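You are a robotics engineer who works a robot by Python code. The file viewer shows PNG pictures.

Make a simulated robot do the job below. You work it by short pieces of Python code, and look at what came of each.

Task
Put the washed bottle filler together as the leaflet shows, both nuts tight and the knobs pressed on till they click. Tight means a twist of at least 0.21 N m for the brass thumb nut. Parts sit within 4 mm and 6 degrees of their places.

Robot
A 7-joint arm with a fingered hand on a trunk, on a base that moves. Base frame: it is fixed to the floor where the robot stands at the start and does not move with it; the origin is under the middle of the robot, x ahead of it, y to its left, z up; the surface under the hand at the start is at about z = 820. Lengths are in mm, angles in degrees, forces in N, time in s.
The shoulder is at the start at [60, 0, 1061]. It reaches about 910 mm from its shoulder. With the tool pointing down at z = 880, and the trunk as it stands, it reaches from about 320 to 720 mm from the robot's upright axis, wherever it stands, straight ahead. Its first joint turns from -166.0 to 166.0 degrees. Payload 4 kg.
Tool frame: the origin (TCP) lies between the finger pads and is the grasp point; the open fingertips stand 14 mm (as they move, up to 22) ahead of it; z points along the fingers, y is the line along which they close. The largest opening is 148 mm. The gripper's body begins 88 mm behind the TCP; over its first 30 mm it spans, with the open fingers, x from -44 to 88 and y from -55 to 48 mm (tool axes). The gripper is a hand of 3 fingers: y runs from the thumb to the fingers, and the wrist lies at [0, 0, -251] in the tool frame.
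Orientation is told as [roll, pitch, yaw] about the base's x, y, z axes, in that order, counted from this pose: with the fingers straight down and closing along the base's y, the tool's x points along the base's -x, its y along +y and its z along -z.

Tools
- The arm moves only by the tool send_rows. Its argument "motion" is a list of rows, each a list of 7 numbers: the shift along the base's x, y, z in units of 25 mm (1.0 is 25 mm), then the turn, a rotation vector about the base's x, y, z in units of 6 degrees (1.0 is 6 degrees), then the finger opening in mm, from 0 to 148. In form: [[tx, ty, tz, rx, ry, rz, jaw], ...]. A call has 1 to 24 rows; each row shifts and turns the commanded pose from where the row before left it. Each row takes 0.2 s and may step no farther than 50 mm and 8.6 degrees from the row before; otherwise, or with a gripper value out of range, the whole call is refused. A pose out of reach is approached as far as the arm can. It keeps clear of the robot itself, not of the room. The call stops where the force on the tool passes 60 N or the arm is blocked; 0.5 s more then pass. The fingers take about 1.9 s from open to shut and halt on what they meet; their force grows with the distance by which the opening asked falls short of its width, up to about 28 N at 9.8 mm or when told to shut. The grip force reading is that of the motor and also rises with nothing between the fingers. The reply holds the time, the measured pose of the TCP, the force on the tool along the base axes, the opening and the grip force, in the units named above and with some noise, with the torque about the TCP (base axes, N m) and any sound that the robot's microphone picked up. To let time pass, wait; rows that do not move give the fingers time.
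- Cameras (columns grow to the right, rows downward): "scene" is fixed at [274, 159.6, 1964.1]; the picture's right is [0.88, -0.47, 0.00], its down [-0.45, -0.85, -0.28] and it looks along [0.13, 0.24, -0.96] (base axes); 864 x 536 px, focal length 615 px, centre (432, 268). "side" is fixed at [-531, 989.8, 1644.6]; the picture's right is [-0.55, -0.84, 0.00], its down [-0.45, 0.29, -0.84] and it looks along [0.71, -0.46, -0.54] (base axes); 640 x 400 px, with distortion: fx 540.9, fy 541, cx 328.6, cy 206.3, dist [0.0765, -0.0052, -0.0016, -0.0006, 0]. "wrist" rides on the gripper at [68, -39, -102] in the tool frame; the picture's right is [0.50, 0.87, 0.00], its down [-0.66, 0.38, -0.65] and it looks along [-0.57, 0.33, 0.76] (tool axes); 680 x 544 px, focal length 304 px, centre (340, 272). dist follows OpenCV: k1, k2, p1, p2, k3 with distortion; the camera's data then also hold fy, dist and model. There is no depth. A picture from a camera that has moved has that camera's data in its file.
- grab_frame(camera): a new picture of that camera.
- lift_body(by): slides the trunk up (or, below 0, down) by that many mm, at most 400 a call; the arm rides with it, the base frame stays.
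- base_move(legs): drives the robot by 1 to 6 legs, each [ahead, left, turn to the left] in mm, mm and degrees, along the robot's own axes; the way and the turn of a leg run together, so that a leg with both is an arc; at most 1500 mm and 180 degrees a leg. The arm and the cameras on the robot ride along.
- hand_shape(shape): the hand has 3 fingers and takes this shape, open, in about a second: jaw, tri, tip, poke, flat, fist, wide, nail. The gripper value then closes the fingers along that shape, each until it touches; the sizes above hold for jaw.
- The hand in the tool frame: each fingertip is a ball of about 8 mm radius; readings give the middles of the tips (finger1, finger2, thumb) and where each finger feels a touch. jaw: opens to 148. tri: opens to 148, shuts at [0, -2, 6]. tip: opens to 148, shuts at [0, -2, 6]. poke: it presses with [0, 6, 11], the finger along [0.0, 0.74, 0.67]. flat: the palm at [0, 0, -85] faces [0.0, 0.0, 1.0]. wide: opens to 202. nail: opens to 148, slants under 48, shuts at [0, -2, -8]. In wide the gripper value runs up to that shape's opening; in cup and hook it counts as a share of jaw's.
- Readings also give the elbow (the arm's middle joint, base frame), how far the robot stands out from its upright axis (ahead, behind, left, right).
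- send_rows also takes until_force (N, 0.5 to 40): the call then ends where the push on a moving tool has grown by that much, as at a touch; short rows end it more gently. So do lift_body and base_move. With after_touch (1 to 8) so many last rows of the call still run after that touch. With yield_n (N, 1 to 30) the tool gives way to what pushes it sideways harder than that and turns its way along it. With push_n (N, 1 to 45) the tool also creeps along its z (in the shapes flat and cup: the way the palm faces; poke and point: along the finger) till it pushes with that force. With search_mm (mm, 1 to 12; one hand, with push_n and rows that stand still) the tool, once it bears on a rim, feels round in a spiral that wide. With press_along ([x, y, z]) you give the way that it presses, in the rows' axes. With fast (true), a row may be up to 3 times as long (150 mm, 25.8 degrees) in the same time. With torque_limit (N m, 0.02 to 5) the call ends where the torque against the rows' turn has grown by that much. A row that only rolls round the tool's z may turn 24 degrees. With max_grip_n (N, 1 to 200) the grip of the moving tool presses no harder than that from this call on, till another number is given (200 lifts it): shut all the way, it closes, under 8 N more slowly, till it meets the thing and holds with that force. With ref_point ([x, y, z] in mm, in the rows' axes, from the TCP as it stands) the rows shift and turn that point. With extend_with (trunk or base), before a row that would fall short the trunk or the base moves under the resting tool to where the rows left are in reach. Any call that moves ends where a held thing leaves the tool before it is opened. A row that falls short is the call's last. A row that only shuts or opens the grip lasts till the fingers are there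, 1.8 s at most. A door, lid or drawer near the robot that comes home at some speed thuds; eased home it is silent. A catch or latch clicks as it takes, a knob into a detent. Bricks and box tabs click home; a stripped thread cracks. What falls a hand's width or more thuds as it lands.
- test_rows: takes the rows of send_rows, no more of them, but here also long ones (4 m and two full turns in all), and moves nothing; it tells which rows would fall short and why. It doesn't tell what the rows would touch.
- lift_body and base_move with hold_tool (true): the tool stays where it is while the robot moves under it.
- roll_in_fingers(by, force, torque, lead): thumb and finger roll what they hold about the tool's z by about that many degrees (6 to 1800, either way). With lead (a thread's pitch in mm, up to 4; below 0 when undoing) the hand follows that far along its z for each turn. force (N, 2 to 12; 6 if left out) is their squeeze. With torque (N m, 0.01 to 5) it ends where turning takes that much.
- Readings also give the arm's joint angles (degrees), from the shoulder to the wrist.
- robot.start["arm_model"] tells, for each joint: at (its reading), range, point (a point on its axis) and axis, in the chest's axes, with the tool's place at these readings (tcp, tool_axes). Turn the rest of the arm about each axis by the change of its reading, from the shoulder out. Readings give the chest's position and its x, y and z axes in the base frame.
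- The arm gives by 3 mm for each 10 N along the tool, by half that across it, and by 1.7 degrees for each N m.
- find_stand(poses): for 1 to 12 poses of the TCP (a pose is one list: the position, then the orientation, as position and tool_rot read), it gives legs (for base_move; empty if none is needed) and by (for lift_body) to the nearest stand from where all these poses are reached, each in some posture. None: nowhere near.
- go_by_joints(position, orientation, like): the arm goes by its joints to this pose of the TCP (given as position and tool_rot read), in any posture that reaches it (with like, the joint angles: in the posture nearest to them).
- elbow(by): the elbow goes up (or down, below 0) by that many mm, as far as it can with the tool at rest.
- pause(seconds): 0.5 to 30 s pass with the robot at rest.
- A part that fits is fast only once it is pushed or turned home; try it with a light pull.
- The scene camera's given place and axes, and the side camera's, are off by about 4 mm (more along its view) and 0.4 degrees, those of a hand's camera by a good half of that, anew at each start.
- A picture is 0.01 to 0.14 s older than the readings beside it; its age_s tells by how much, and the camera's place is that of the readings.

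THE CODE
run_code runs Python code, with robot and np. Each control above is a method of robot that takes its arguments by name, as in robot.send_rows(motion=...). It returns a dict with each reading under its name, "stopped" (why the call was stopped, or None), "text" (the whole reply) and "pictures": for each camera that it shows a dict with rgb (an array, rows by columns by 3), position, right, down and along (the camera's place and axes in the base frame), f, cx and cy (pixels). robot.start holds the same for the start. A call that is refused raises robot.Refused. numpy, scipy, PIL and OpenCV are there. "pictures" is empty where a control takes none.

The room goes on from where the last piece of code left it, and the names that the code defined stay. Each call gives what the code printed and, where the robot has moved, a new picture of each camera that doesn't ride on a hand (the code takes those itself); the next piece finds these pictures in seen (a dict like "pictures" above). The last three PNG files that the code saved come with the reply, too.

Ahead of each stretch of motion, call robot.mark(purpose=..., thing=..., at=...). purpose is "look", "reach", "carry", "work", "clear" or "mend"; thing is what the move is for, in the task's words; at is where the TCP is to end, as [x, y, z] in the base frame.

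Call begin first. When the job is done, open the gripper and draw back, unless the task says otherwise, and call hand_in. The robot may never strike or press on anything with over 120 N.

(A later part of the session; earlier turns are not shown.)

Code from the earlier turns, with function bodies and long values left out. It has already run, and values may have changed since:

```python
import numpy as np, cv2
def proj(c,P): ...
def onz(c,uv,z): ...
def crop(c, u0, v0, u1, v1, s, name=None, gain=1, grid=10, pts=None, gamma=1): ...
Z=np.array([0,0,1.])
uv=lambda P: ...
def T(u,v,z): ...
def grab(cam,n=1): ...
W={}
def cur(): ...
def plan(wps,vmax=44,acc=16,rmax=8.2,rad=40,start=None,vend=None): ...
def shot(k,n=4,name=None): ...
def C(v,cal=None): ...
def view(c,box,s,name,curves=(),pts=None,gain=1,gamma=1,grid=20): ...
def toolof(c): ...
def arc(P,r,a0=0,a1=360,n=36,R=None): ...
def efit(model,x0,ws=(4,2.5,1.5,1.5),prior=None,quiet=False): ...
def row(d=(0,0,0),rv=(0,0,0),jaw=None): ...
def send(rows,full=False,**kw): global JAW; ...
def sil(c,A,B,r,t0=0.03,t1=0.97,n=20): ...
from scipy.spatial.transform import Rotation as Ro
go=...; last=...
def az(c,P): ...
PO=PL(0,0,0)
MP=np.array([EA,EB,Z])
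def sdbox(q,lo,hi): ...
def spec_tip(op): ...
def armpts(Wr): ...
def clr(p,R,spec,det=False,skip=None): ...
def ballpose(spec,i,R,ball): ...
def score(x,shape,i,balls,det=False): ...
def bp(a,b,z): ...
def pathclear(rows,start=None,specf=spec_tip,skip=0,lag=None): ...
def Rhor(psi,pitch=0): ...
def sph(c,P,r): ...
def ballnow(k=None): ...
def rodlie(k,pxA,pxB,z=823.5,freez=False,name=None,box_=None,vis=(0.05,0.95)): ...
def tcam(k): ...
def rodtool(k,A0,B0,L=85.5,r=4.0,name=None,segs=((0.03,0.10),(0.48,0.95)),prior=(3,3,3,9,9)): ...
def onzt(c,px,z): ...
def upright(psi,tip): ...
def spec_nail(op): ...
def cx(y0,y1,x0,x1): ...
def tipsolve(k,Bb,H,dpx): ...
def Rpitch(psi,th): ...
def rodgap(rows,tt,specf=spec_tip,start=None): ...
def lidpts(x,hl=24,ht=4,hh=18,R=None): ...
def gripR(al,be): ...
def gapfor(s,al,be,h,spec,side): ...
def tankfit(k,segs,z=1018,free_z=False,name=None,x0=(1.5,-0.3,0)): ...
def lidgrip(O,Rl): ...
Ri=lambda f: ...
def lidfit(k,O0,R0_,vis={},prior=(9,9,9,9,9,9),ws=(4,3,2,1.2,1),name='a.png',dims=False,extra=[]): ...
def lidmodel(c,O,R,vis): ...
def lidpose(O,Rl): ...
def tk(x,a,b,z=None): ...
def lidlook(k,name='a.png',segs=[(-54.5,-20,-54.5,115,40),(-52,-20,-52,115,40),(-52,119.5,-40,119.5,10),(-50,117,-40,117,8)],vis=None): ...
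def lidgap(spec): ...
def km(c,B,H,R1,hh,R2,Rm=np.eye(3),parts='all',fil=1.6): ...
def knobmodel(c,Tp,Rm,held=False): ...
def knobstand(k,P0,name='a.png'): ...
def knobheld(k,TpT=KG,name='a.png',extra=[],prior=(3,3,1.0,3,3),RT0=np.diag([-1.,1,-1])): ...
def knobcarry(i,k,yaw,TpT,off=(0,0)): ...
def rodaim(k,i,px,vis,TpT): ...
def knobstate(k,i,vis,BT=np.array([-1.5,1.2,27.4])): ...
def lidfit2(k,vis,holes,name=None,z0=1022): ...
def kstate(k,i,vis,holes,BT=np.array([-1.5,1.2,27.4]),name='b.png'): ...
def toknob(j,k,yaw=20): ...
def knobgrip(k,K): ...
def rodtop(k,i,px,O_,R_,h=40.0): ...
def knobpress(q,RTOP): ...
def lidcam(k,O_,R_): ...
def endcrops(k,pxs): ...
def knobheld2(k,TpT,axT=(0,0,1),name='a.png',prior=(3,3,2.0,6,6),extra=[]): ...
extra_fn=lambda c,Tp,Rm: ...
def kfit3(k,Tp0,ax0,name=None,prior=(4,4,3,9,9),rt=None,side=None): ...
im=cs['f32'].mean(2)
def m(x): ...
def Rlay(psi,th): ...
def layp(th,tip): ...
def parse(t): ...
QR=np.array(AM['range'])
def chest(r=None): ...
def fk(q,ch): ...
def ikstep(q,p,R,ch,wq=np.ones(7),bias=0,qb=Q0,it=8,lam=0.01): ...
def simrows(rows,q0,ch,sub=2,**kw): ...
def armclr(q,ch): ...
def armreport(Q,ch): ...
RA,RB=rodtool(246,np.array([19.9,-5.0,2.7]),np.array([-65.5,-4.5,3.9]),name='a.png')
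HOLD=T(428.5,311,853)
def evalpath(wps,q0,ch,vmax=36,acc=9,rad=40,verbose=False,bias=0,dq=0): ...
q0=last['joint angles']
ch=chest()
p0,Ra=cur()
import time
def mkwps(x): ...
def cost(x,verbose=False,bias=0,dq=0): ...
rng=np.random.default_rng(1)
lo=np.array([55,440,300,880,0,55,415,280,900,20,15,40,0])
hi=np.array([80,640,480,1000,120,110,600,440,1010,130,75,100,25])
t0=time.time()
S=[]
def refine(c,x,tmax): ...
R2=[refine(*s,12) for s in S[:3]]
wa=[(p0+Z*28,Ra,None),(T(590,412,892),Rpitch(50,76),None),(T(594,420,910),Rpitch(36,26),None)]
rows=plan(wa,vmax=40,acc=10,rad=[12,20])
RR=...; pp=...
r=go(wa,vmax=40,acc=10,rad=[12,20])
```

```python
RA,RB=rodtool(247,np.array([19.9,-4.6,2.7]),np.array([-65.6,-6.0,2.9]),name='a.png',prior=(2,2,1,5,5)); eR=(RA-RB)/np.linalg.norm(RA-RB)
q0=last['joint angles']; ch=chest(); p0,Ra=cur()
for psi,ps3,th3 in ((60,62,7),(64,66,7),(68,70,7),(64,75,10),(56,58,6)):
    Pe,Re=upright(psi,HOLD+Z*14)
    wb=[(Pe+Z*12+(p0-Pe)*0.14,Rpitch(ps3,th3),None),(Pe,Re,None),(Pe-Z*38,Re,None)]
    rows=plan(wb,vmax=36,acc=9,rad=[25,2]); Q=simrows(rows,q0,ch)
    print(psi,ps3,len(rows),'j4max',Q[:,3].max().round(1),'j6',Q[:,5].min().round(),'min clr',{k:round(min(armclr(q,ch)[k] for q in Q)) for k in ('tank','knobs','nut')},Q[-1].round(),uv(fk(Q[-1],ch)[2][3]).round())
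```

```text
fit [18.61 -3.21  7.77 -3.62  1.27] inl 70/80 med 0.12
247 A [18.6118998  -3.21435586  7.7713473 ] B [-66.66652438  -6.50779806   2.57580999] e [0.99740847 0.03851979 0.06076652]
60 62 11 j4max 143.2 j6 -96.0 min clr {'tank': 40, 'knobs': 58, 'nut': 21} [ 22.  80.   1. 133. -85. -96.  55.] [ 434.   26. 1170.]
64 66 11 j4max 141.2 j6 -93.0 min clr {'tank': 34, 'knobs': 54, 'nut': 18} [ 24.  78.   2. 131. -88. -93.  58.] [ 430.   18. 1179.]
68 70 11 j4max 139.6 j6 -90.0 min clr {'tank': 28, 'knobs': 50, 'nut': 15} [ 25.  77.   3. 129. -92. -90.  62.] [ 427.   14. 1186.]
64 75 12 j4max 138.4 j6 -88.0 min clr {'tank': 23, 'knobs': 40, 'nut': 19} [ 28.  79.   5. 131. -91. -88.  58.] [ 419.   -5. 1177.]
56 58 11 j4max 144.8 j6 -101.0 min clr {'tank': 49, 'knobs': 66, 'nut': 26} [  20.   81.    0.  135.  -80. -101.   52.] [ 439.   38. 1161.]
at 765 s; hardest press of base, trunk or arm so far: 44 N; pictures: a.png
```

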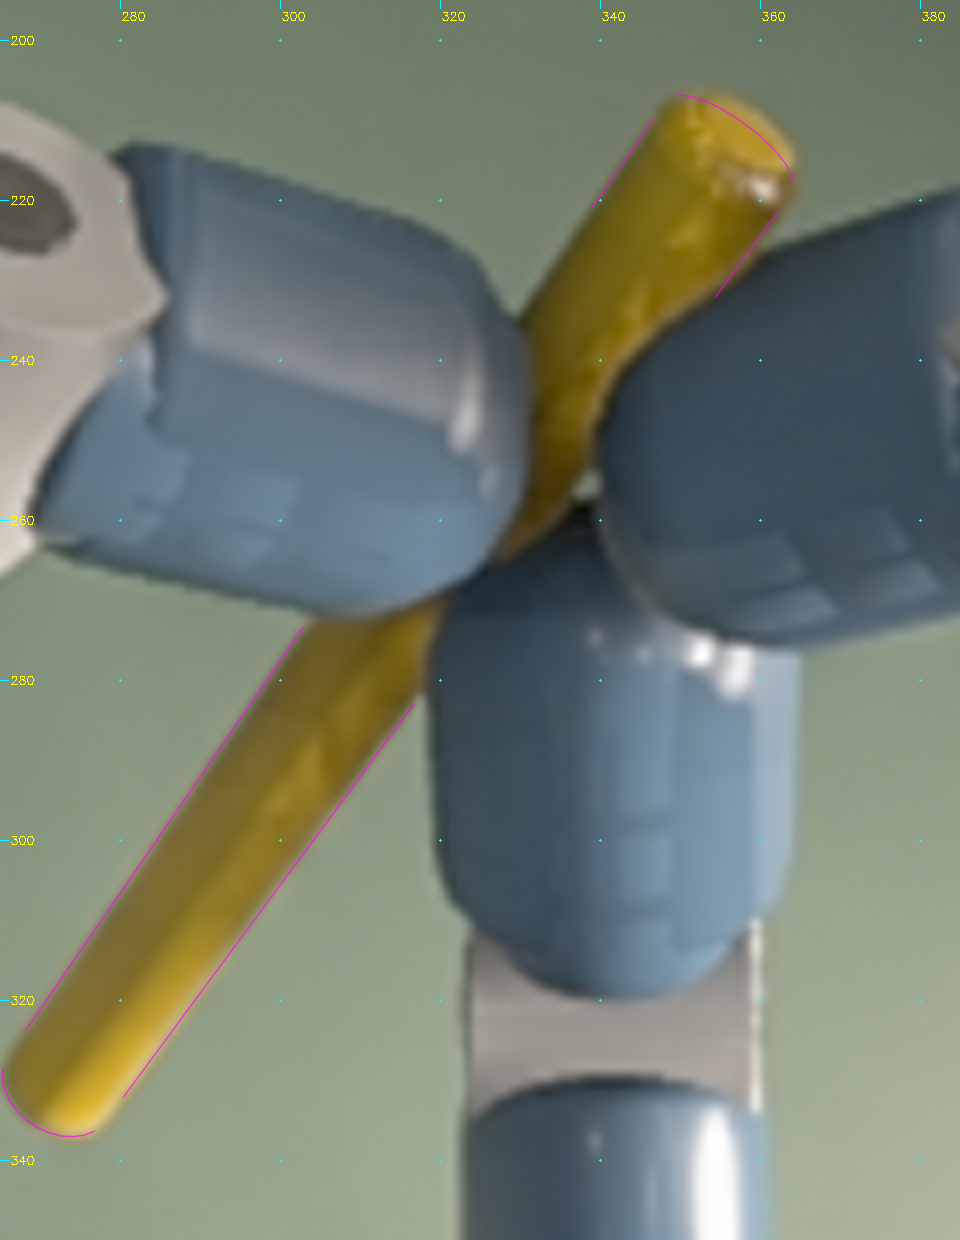

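```python
RA,RB=rodtool(247,np.array([20.5,-4.9,2.7]),np.array([-65.0,-6.2,2.9]),name='a.png',prior=(2,2,.15,.7,5)); eR=(RA-RB)/np.linalg.norm(RA-RB)
best=[]
for psi in (56,58,60):
  for ps3 in (48,54,60):
    for th3 in (0,6,12):
      for f in (0.15,0.3):
        Pe,Re=upright(psi,HOLD+Z*14)
        wb=[(Pe+Z*8+(p0-Pe)*f,Rpitch(ps3,th3),None),(Pe,Re,None),(Pe-Z*34,Re,None)]
        rows=plan(wb,vmax=36,acc=9,rad=[25,2]); Q=simrows(rows,q0,ch,sub=1,it=4)
        best.append((round(min(min(armclr(q,ch)[k] for k in ('tank','nut')) for q in Q)),Q[:,3].max().round(1),Q[:,5].min().round(),psi,ps3,th3,f))
for b in sorted(best,reverse=True):
    if b[1]<=144.5: print(b)
```

```text
fit [20.8  -4.74  2.74 -1.13  0.59] inl 66/80 med 0.13
247 A [20.80365449 -4.74002341  2.73668987] B [-64.65566691  -6.91837817   1.25036696] e [0.99952423 0.02547783 0.01738389]
(46, np.float64(142.4), np.float64(-108.0), 56, 48, 0, 0.3)
(44, np.float64(141.9), np.float64(-107.0), 58, 48, 0, 0.3)
(43, np.float64(141.9), np.float64(-106.0), 60, 48, 0, 0.3)
(40, np.float64(142.9), np.float64(-104.0), 56, 54, 0, 0.15)
(40, np.float64(142.0), np.float64(-104.0), 56, 54, 0, 0.3)
(39, np.float64(142.9), np.float64(-103.0), 58, 54, 0, 0.15)
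(38, np.float64(141.1), np.float64(-103.0), 58, 54, 0, 0.3)
(37, np.float64(142.9), np.float64(-102.0), 60, 54, 0, 0.15)
(37, np.float64(142.7), np.float64(-102.0), 56, 54, 6, 0.3)
(37, np.float64(140.2), np.float64(-102.0), 60, 54, 0, 0.3)
(36, np.float64(141.7), np.float64(-101.0), 56, 60, 0, 0.15)
(35, np.float64(142.4), np.float64(-101.0), 58, 54, 6, 0.3)
(35, np.float64(141.5), np.float64(-100.0), 56, 60, 0, 0.3)
(34, np.float64(142.8), np.float64(-98.0), 56, 60, 6, 0.15)
(34, np.float64(142.3), np.float64(-100.0), 60, 54, 6, 0.3)
(34, np.float64(142.1), np.float64(-98.0), 56, 60, 6, 0.3)
(34, np.float64(140.8), np.float64(-100.0), 58, 60, 0, 0.15)
(34, np.float64(140.6), np.float64(-99.0), 58, 60, 0, 0.3)
(33, np.float64(142.7), np.float64(-96.0), 56, 60, 12, 0.3)
(33, np.float64(142.7), np.float64(-97.0), 58, 60, 6, 0.15)
(33, np.float64(140.5), np.float64(-99.0), 60, 60, 0, 0.15)
(33, np.float64(139.6), np.float64(-98.0), 60, 60, 0, 0.3)
(32, np.float64(141.2), np.float64(-97.0), 58, 60, 6, 0.3)
(31, np.float64(142.7), np.float64(-96.0), 60, 60, 6, 0.15)
(31, np.float64(142.3), np.float64(-95.0), 58, 60, 12, 0.3)
(31, np.float64(140.2), np.float64(-96.0), 60, 60, 6, 0.3)
(30, np.float64(141.8), np.float64(-94.0), 60, 60, 12, 0.3)
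at 765 s; hardest press of base, trunk or arm so far: 44 N; pictures: a.png
```

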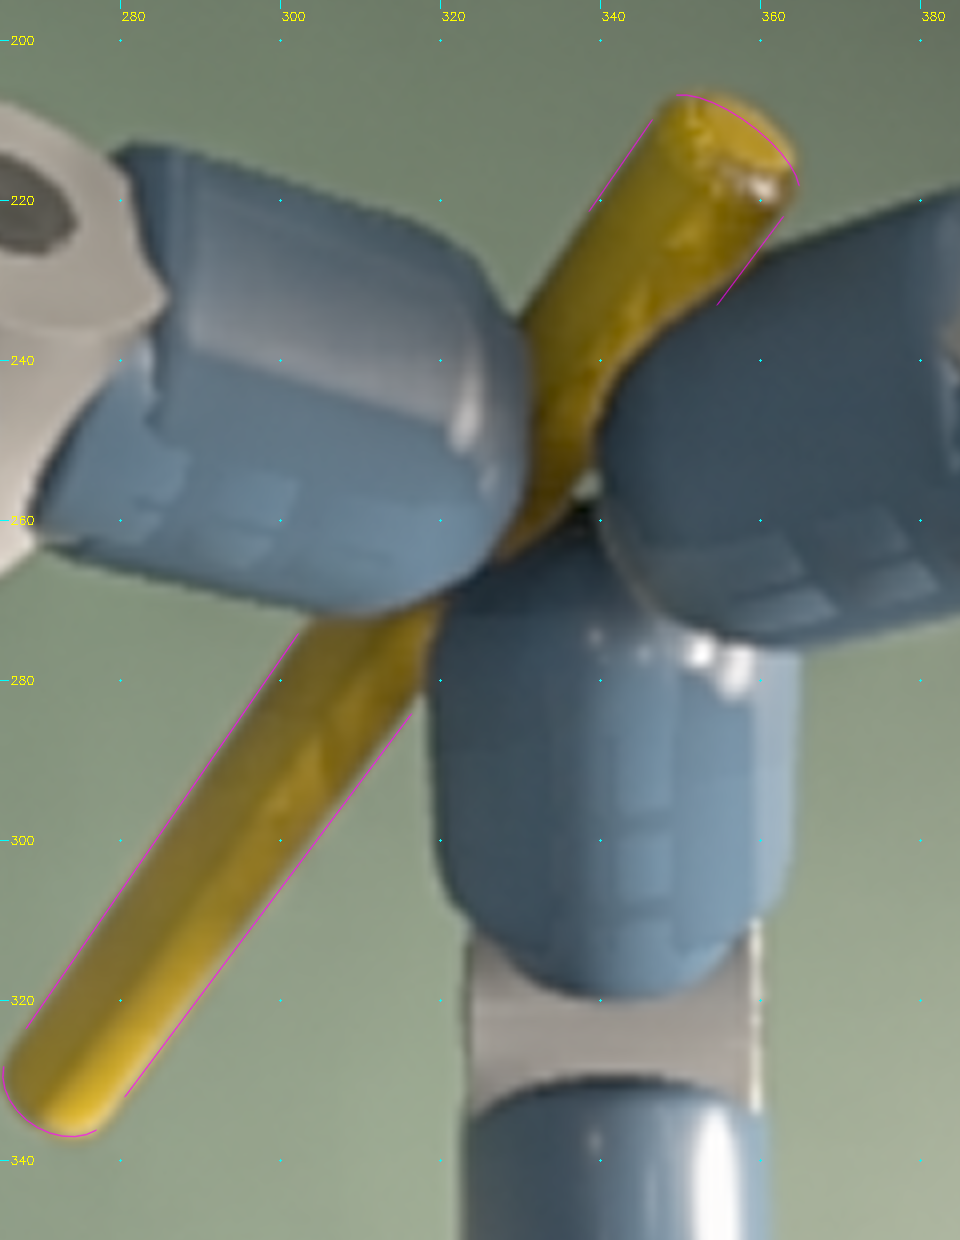

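```python
Pe,Re=upright(58,HOLD+Z*14)
wb=[(Pe+Z*8+(p0-Pe)*0.3,Rpitch(54,0),None),(Pe,Re,None)]
rows=plan(wb,vmax=34,acc=8,rad=[30]); Q=simrows(rows,q0,ch); armreport(Q,ch)
pp,RR=cur()
for w in rows:
    pp=pp+25*np.array(w[:3]); RR=Ro.from_rotvec(np.radians(6*np.array(w[3:6]))).as_matrix()@RR; print(uv(pp+RR@RB).round(0),end=' ')
print(robot.test_rows(motion=rows+[row((0,0,-34),jaw=0)])['text'])
assert min(min(armclr(q,ch)[k] for k in ('tank','nut','knobs')) for q in Q)>35
r=go(wb,vmax=34,acc=8,rad=[30]); assert r is not None and not r['stopped']
print(r['joint angles'],uv(np.array(r['elbow'])),armclr(np.array(r['joint angles']),chest()))
shot(248,name='w.png'); c=C(248); p,Rt=toolof(W[248])
view(c,(220,190,380,400),5,'a.png',[arc(HOLD,7.6)[0],arc(HOLD,4.5)[0],np.linspace(p+Rt@RA,p+Rt@RB,20)],gamma=0.7)
cs=C(grab('side',10)); u,v=proj(cs,[HOLD])[0]; print(u,v); crop(cs,u-20,v-32,u+20,v+16,22,'b.png',grid=5,pts=np.array([HOLD,p+Rt@RB]),gamma=0.7);
```

```text
[ -3  52  22 131 -11 -62  71] tcp [589 417 911] E [ 406  182 1327] table 67 tank 254
[ -1  53  21 134 -16 -66  72] tcp [578 410 913] E [ 410  172 1321] table 64 tank 240
[  1  55  19 136 -24 -73  71] tcp [562 398 916] E [ 418  157 1309] table 58 tank 218
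[  5  59  16 139 -35 -81  70] tcp [539 382 921] E [ 427  138 1291] table 51 tank 187
[  8  63  11 140 -48 -90  67] tcp [512 363 926] E [ 436  117 1266] table 42 tank 153
[ 10  67   6 140 -60 -96  64] tcp [486 344 931] E [ 441   98 1243] table 34 tank 122
[  12   69    2  140  -68 -100   61] tcp [463 328 932] E [ 442   86 1230] table 29 tank 102
[  13   71   -1  141  -73 -101   59] tcp [446 316 932] E [ 442   78 1223] table 30 tank 91
[  14   71   -2  141  -77 -102   58] tcp [435 309 931] E [ 442   72 1219] table 32 tank 84
[  14   72   -3  141  -78 -103   57] tcp [431 306 931] E [ 442   70 1217] table 33 tank 81
[564. 407. 852.] [556. 401. 853.] [542. 391. 855.] [524. 378. 858.] [503. 363. 862.] [480. 348. 867.] [459. 334. 868.] [443. 322. 868.] [433. 314. 867.] [428. 311. 867.] every row is in reach
fingertips at the last pose, as now bent (base frame): [[286.0, 437.0, 904.0], [287.0, 437.0, 890.0], [268.0, 439.0, 897.0]]
t 767.8 stop None pos [284.5, 445.3, 930.8] uv [430.6 306.3 930.8] rot [130.0, 87.9, 29.9] F [0.5, 1.0, -0.6] M [-0.02, -0.02, 0.01] w 6.7 g 5.1
    {'touch': [None, [-2.2, 1.2, -4.0], [-0.9, -8.8, -4.0]], "joints allow a turn about the tool's z of": [110.0, -230.0], 'hardest press of base, trunk or arm so far': '44 N', 'stops so far': 1}
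[20.4, 71.8, 1.4, 141.4, -79.8, -96.5, 55.6] [ 434.2   37.9 1218.6] {'tank': np.float64(67.65135789556473), 'knobs': np.float64(84.2016453235007), 'nut': np.float64(58.6733602703639), 'leaf': np.float64(258.06567272202585), 'table': np.float64(33.229612826850286)}
330.6069610005188 266.95701987752625
at 768 s; hardest press of base, trunk or arm so far: 44 N; pictures: scene, side, w.png, a.png, b.png
```

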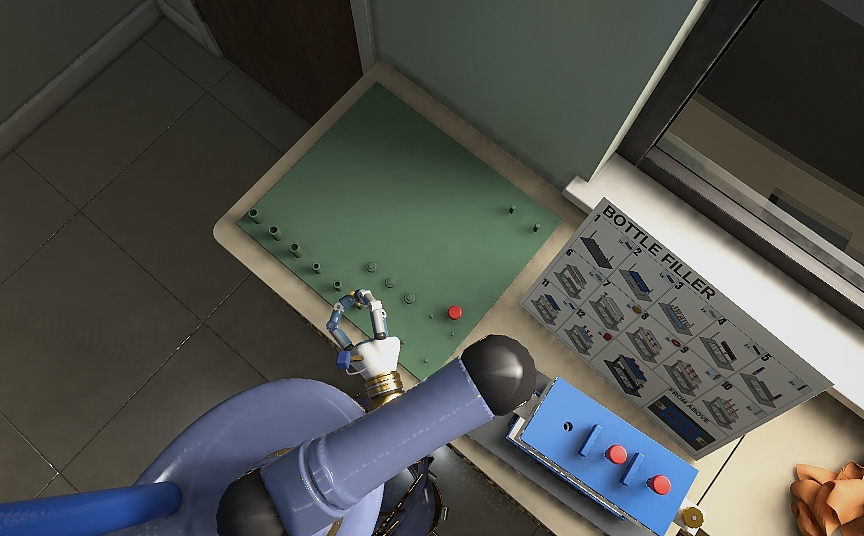

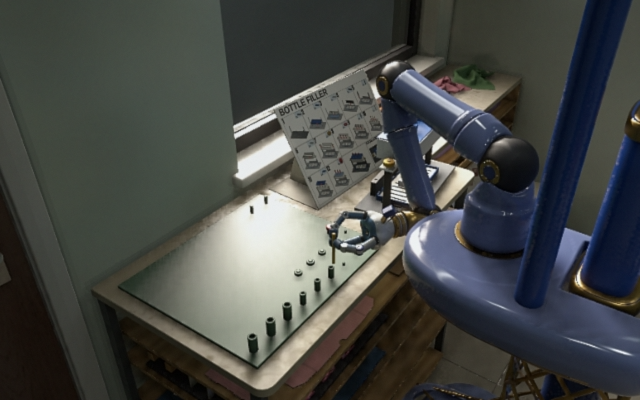

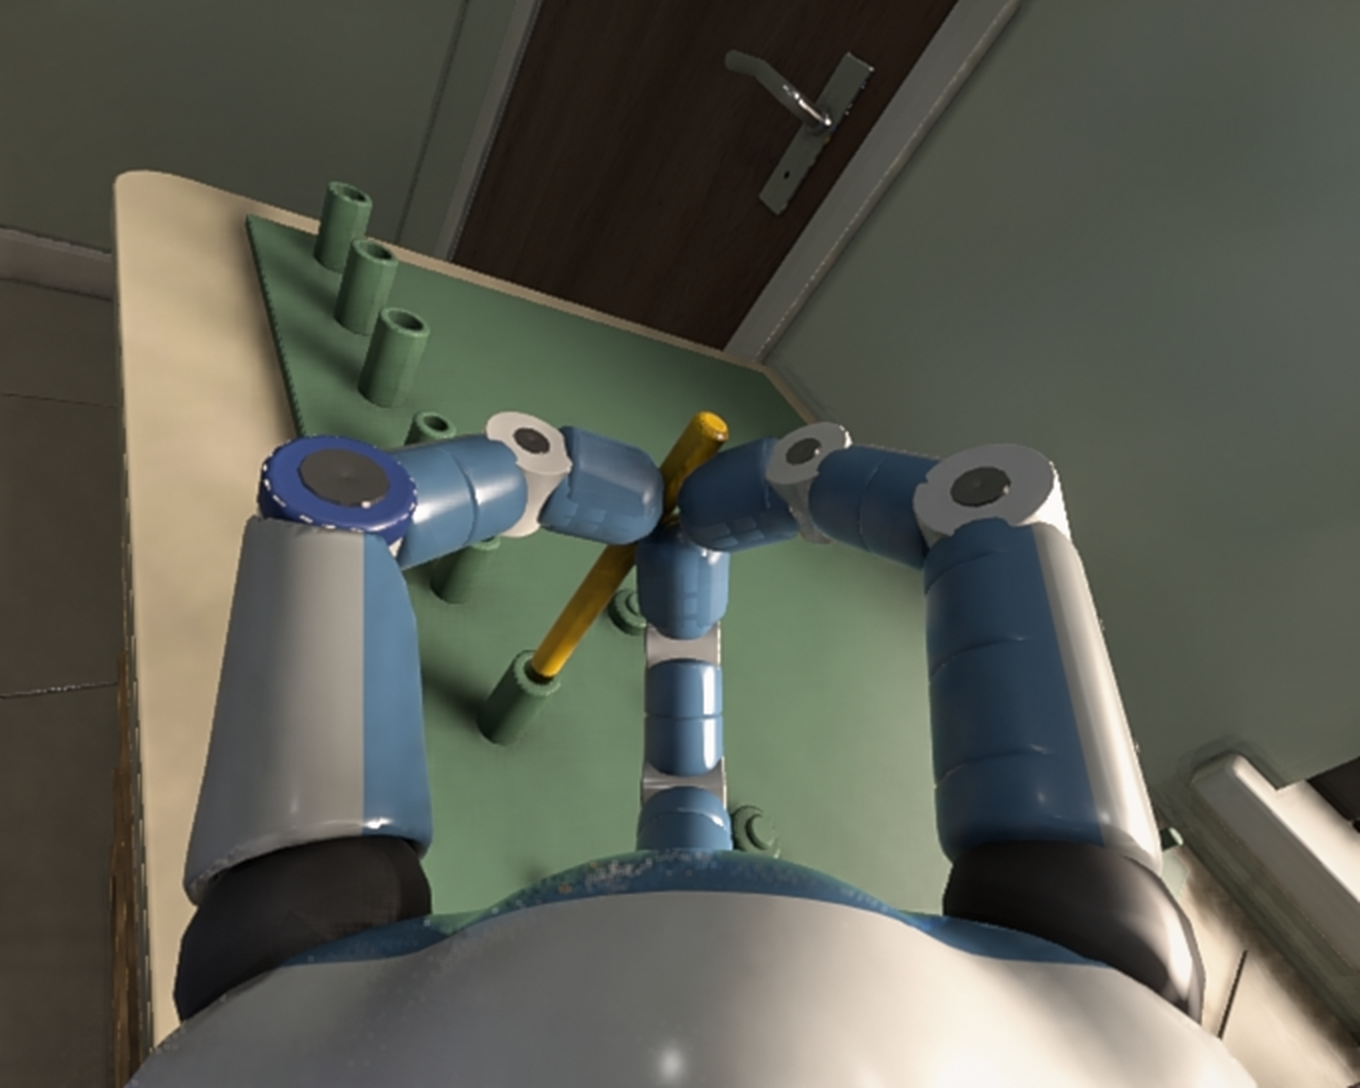

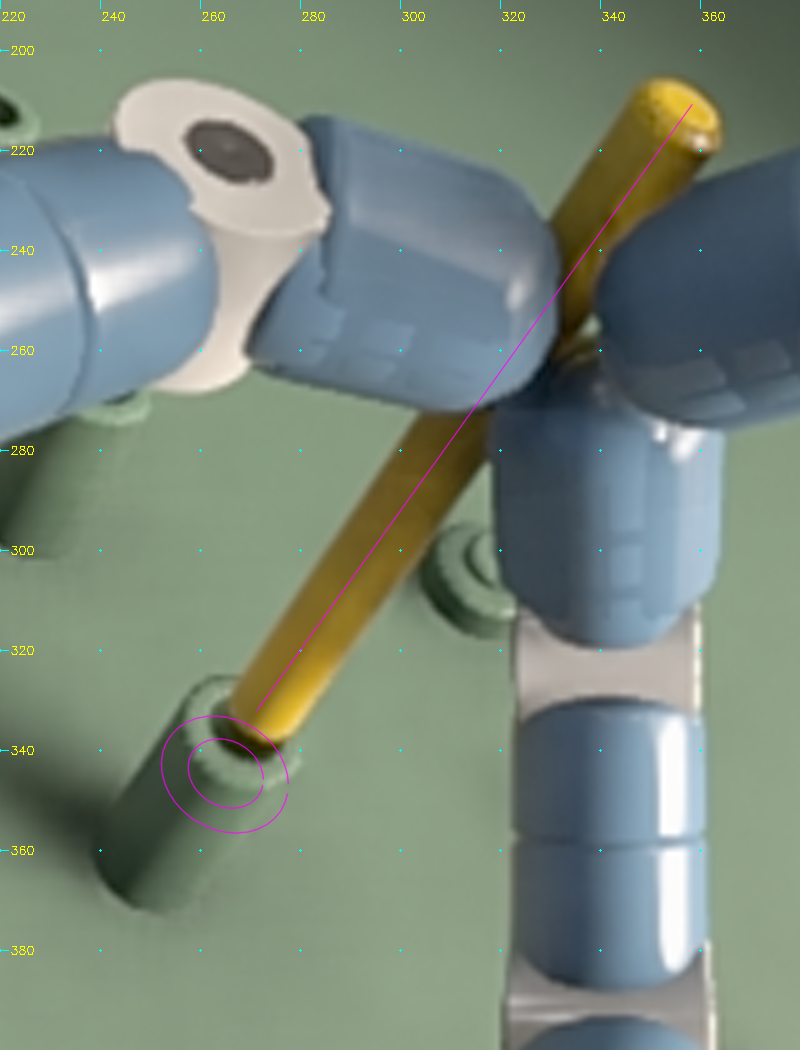

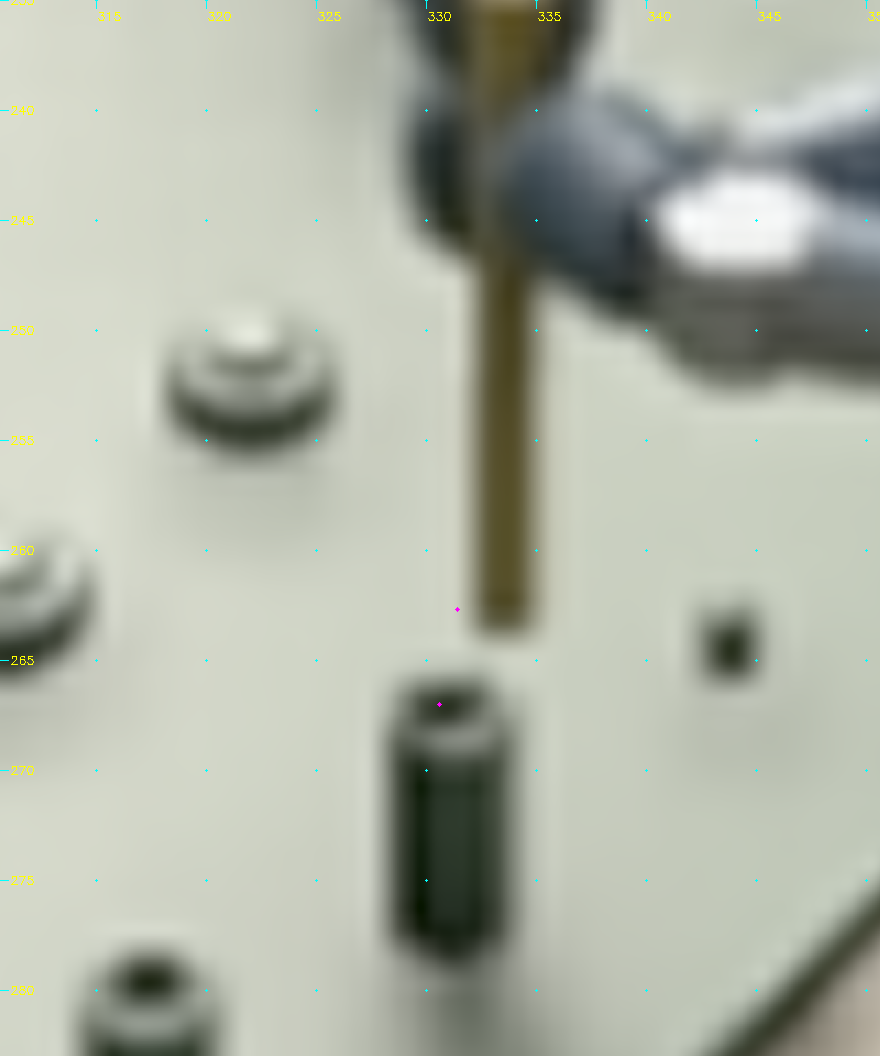

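```python
def holdfit(k,px,name='a.png',hid=True):
    c=C(k); H0=onz(c,px,853); a0=az(c,H0)
    def m(x):
        H=np.array(x[:3]); B=H-Z*28.5
        return [(c,arc(B,7.6,a0-70,a0+70,16)),(c,arc(H-Z*0.5,7.5,a0+60,a0+140,10)),(c,arc(H-Z*0.5,7.5,a0-140,a0-60,10))]+sil(c,B,H,7.6,0.1,0.9,12)
    x=efit(m,H0,ws=(3,2,1.5,1),prior=[15,15,1.0])
    return np.array(x[:3]),m
def holdstate(k,px,rows_=(255,262)):
    global im,cs,RA,RB
    c=C(k); p,Rt=toolof(W[k]); H,m=holdfit(k,px)
    A2,B2=rodtool(k,RA,RB,prior=(2,2,.15,.7,5)); Bb=p+Rt@B2
    cs=C(grab('side',12)); im=cs['f32'].mean(2)
    xr=cx(*rows_,329,338); xh=cx(271,277,326,336); print('rod px',xr,'holder px',xh)
    vr=proj(cs,[HOLD+Z*25,HOLD-Z*14]); slope=vr[0,0]-vr[1,0]
    dpx=xr[0]-xh[0]-slope; Bt=tipsolve(k,Bb,H,dpx)
    view(c,(220,270,330,390),9,'a.png',[q[1][0] for q in m(H)]+[arc(Bt,4)[0]],gamma=0.7)
    print('dpx',dpx,'tip-H (wrist only)',(Bb-H).round(1),'(with side)',(Bt-H).round(1),'tip tool',(Rt.T@(Bt-p)).round(1),'axis',(Rt@(A2-B2)/85.5).round(3))
    return H,Bb,Bt
H,Bb,Bt=holdstate(248,(268,336.5))
```

```text
fit [284.61 459.12 845.35] inl 45/60 med 0.17
fit [21.41 -4.98  2.78 -0.76 -0.32] inl 63/80 med 0.12
248 A [21.41220732 -4.98236893  2.77826272] B [-64.03087379  -6.68077306   0.16190784] e [0.99933428 0.01986438 0.03060064]
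rod px (np.float64(333.6081020705931), np.float32(2.87395)) holder px (np.float64(331.0988381428692), np.float32(5.4303427))
dpx 2.5091101075209963 tip-H (wrist only) [ -5.8 -12.3  21.8] (with side) [-2.  -5.6 13. ] tip tool [-73.1  -4.4   7.2] axis [-0.007  0.01   1.   ]
at 768 s; hardest press of base, trunk or arm so far: 44 N; pictures: a.png
```

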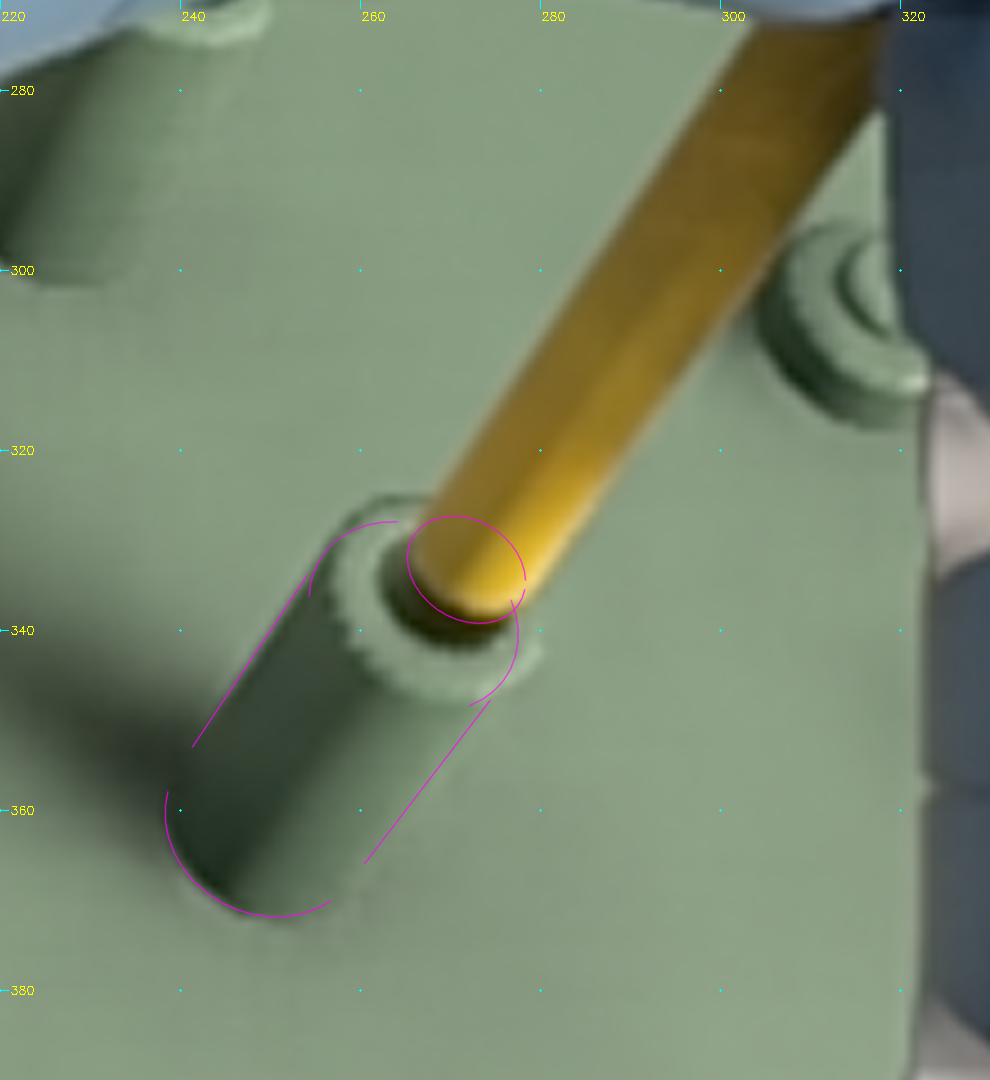

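```python
def holdfit(k,px,name='a.png'):
    c=C(k); H0=onz(c,px,853); a0=az(c,H0)
    def m(x):
        H=np.array([x[0],x[1],853.]); B=H-Z*x[2]
        return [(c,arc(B,7.6,a0-70,a0+20,12)),(c,arc(H-Z*0.4,7.4,a0-130,a0+40,22)),(c,arc(H,x[3],a0-60,a0+60,12))]+sil(c,B,H,7.6,0.1,0.9,12)
    x=efit(m,[*H0[:2],29,4.5],ws=(2,1.5,1),prior=[5,5,3,.4])
    return np.array([x[0],x[1],853.]),lambda H: m(x)
H,Bb,Bt=holdstate(248,(268.3,336.8))
d=H-Bt; d[2]=0; print(d)
assert np.linalg.norm(d)<9
robot.mark(purpose='mend',thing='rod',at=[float(v) for v in cur()[0]+d-Z*32])
r=send([row(d*0.5-Z*2),row(d*0.5-Z*3),row(-Z*2)]); print(r['joint angles'],uv(np.array(r['elbow'])))
shot(249); c=C(249); crop(c,220,270,330,390,9,'w.png',grid=20,gamma=0.7)
cs=C(grab('side',10)); crop(cs,310,235,350,283,22,'b.png',grid=5,gamma=0.7);
```

```text
fit [282.88 455.47  30.06   4.28] inl 44/70 med 0.27
fit [21.41 -4.98  2.78 -0.76 -0.32] inl 63/80 med 0.12
248 A [21.41220732 -4.98236893  2.77826272] B [-64.03087379  -6.68077306   0.16190784] e [0.99933428 0.01986438 0.03060064]
rod px (np.float64(333.6073290014738), np.float32(2.8754103)) holder px (np.float64(331.09865445089883), np.float32(5.433632))
dpx 2.5085207303720836 tip-H (wrist only) [-4.1 -8.6 14.1] (with side) [-2.3 -5.4  9.9] tip tool [-68.3  -5.6   3.5] axis [-0.007  0.01   1.   ]
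[2.26537187 5.436944   0.        ]
t 768.8 stop None pos [286.7, 450.0, 925.0] uv [434.4 309.8 925. ] rot [129.6, 88.0, 29.6] F [0.1, 0.4, -0.1] M [-0.02, 0.01, 0.02] w 6.7 g 4.7
    {'touch': [None, [-2.6, 0.7, -3.8], [-1.1, -9.2, -4.1]], "joints allow a turn about the tool's z of": [110.0, -230.0], 'hardest press of base, trunk or arm so far': '44 N', 'stops so far': 1}
[20.0, 72.7, 2.2, 140.2, -78.9, -96.2, 55.9] [ 434.1   40.9 1208.9]
at 769 s; hardest press of base, trunk or arm so far: 44 N; pictures: scene, side, a.png, w.png, b.png
```

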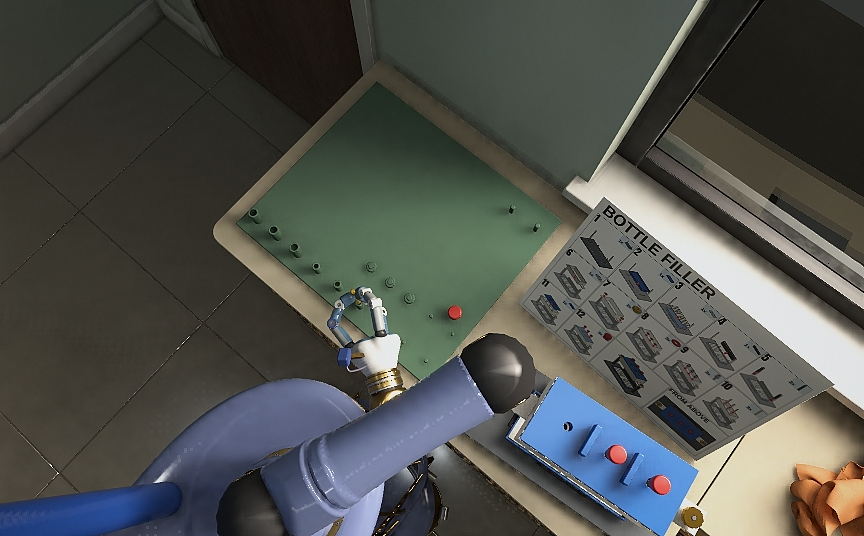

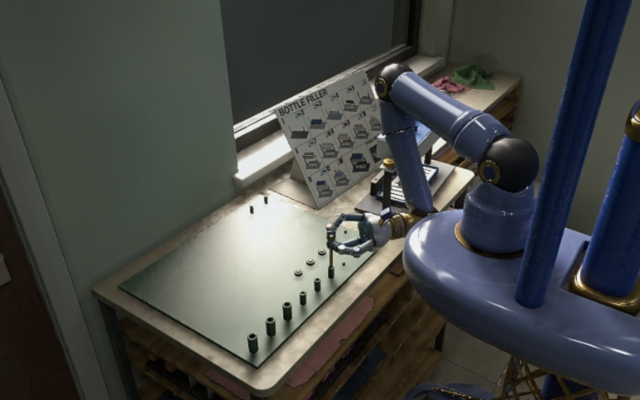

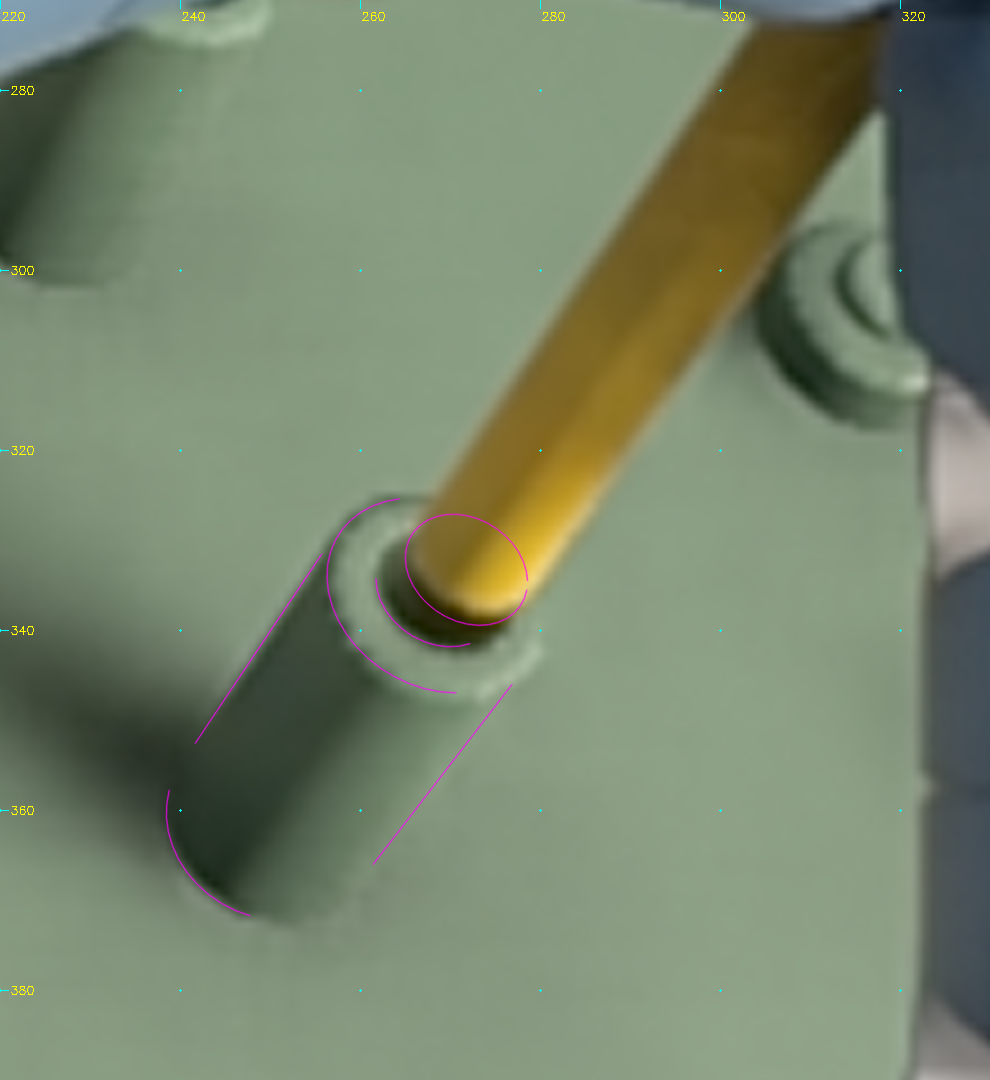

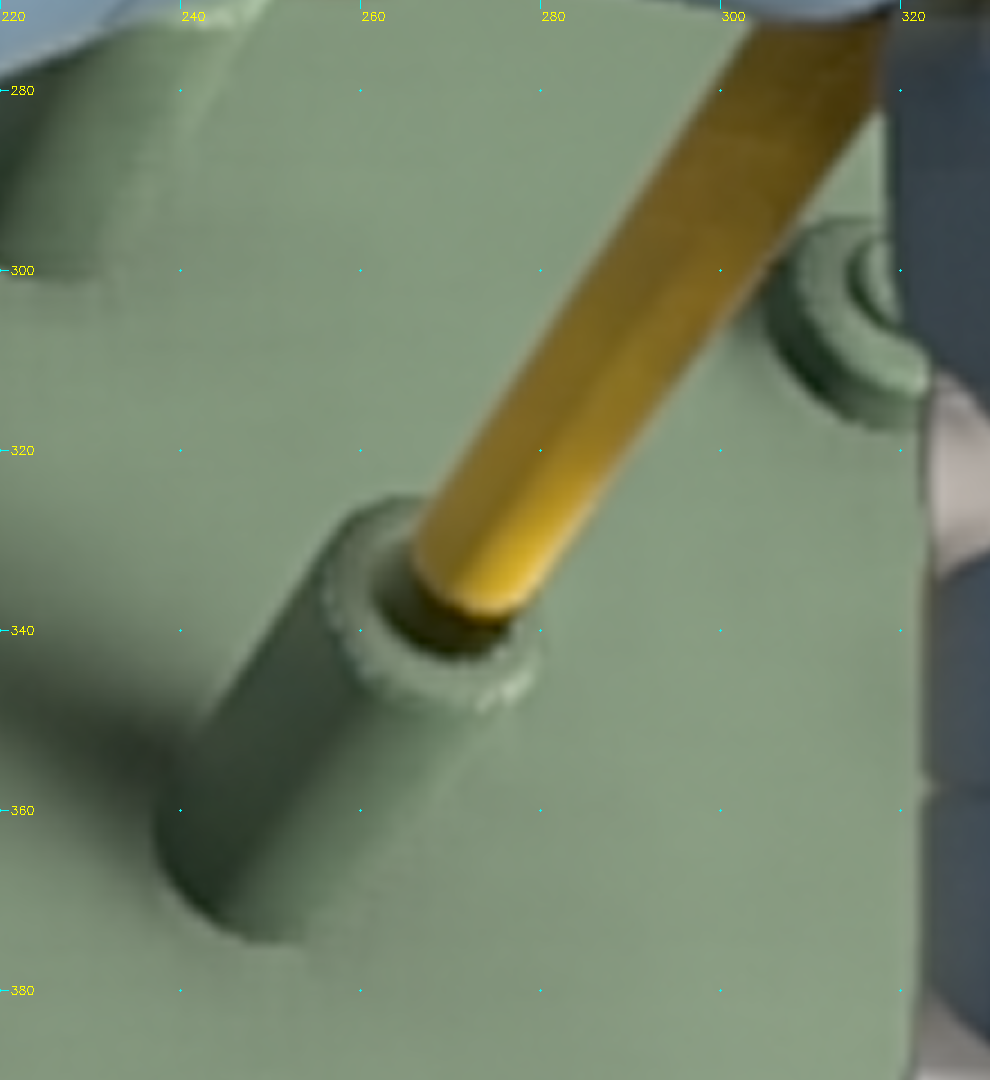

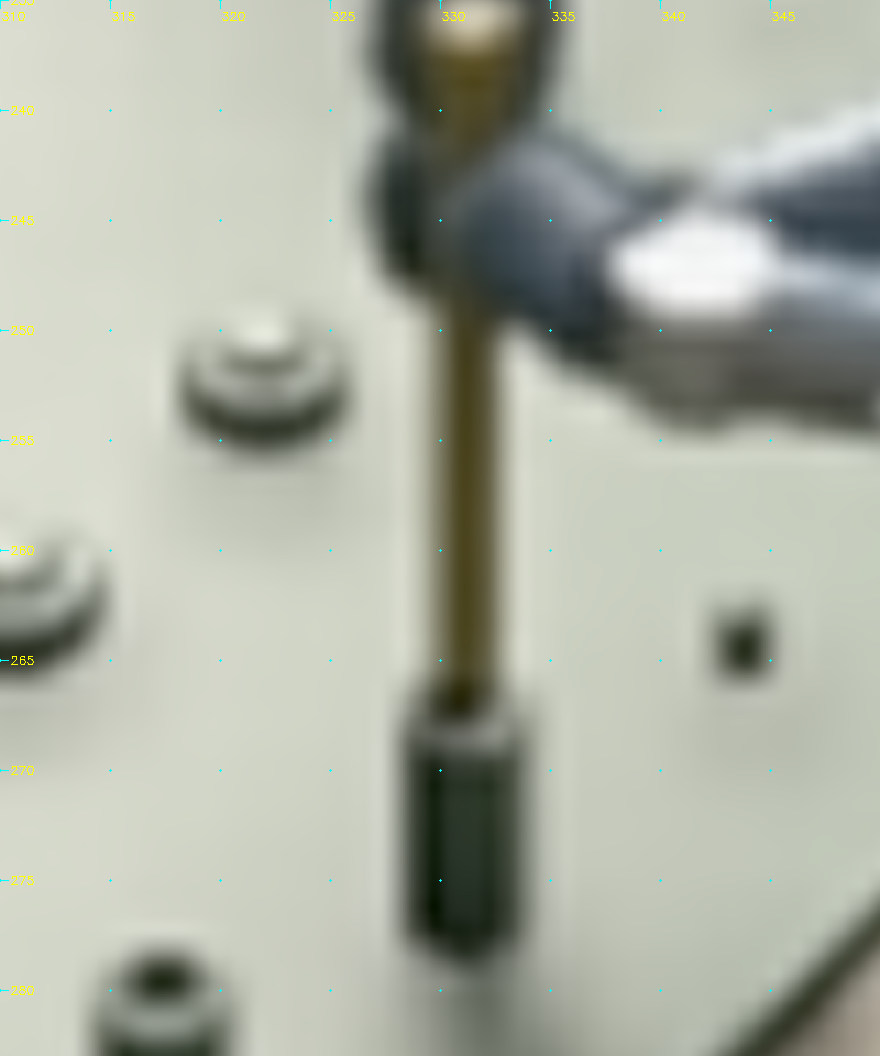

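```python
rows=[row((0.2,0.3,-2))]+[row((0,0,-2))]*3+[row((0,0,-3.5))]*2
armreport(simrows(rows+[row((0,0,-12))],last['joint angles'],chest())[-1:],chest())
r=send(rows,until_force=2); print(r['joint angles'],uv(np.array(r['elbow'])),armclr(np.array(r['joint angles']),chest()))
shot(250); c=C(250); crop(c,220,190,380,400,5,'a.png',grid=20,gamma=0.7)
cs=C(grab('side',10)); crop(cs,310,235,370,283,18,'b.png',grid=5,gamma=0.7);
```

```text
[ 20  78   2 136 -79 -96  55] tcp [434 311 898] E [ 438   39 1182] table 3 tank 56
t 770.4 stop None pos [286.6, 451.5, 910.6] uv [434.9 311.3 910.6] rot [130.0, 87.9, 30.0] F [-0.4, 0.1, -0.9] M [0.01, 0.01, -0.02] w 6.7 g 4.9
    {'touch': [None, [-2.3, 1.7, -3.9], [-0.3, -9.4, -4.1]], "joints allow a turn about the tool's z of": [120.0, -230.0], 'hardest press of base, trunk or arm so far': '44 N', 'stops so far': 1}
[20.0, 75.7, 2.3, 137.8, -79.0, -96.1, 55.2] [ 436.2   36.9 1191.1] {'tank': np.float64(59.9376949657744), 'knobs': np.float64(77.52806263578233), 'nut': np.float64(41.30007415917488), 'leaf': np.float64(249.38739635808275), 'table': np.float64(11.948144258183639)}
at 770 s; hardest press of base, trunk or arm so far: 44 N; pictures: scene, side, a.png, b.png
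```

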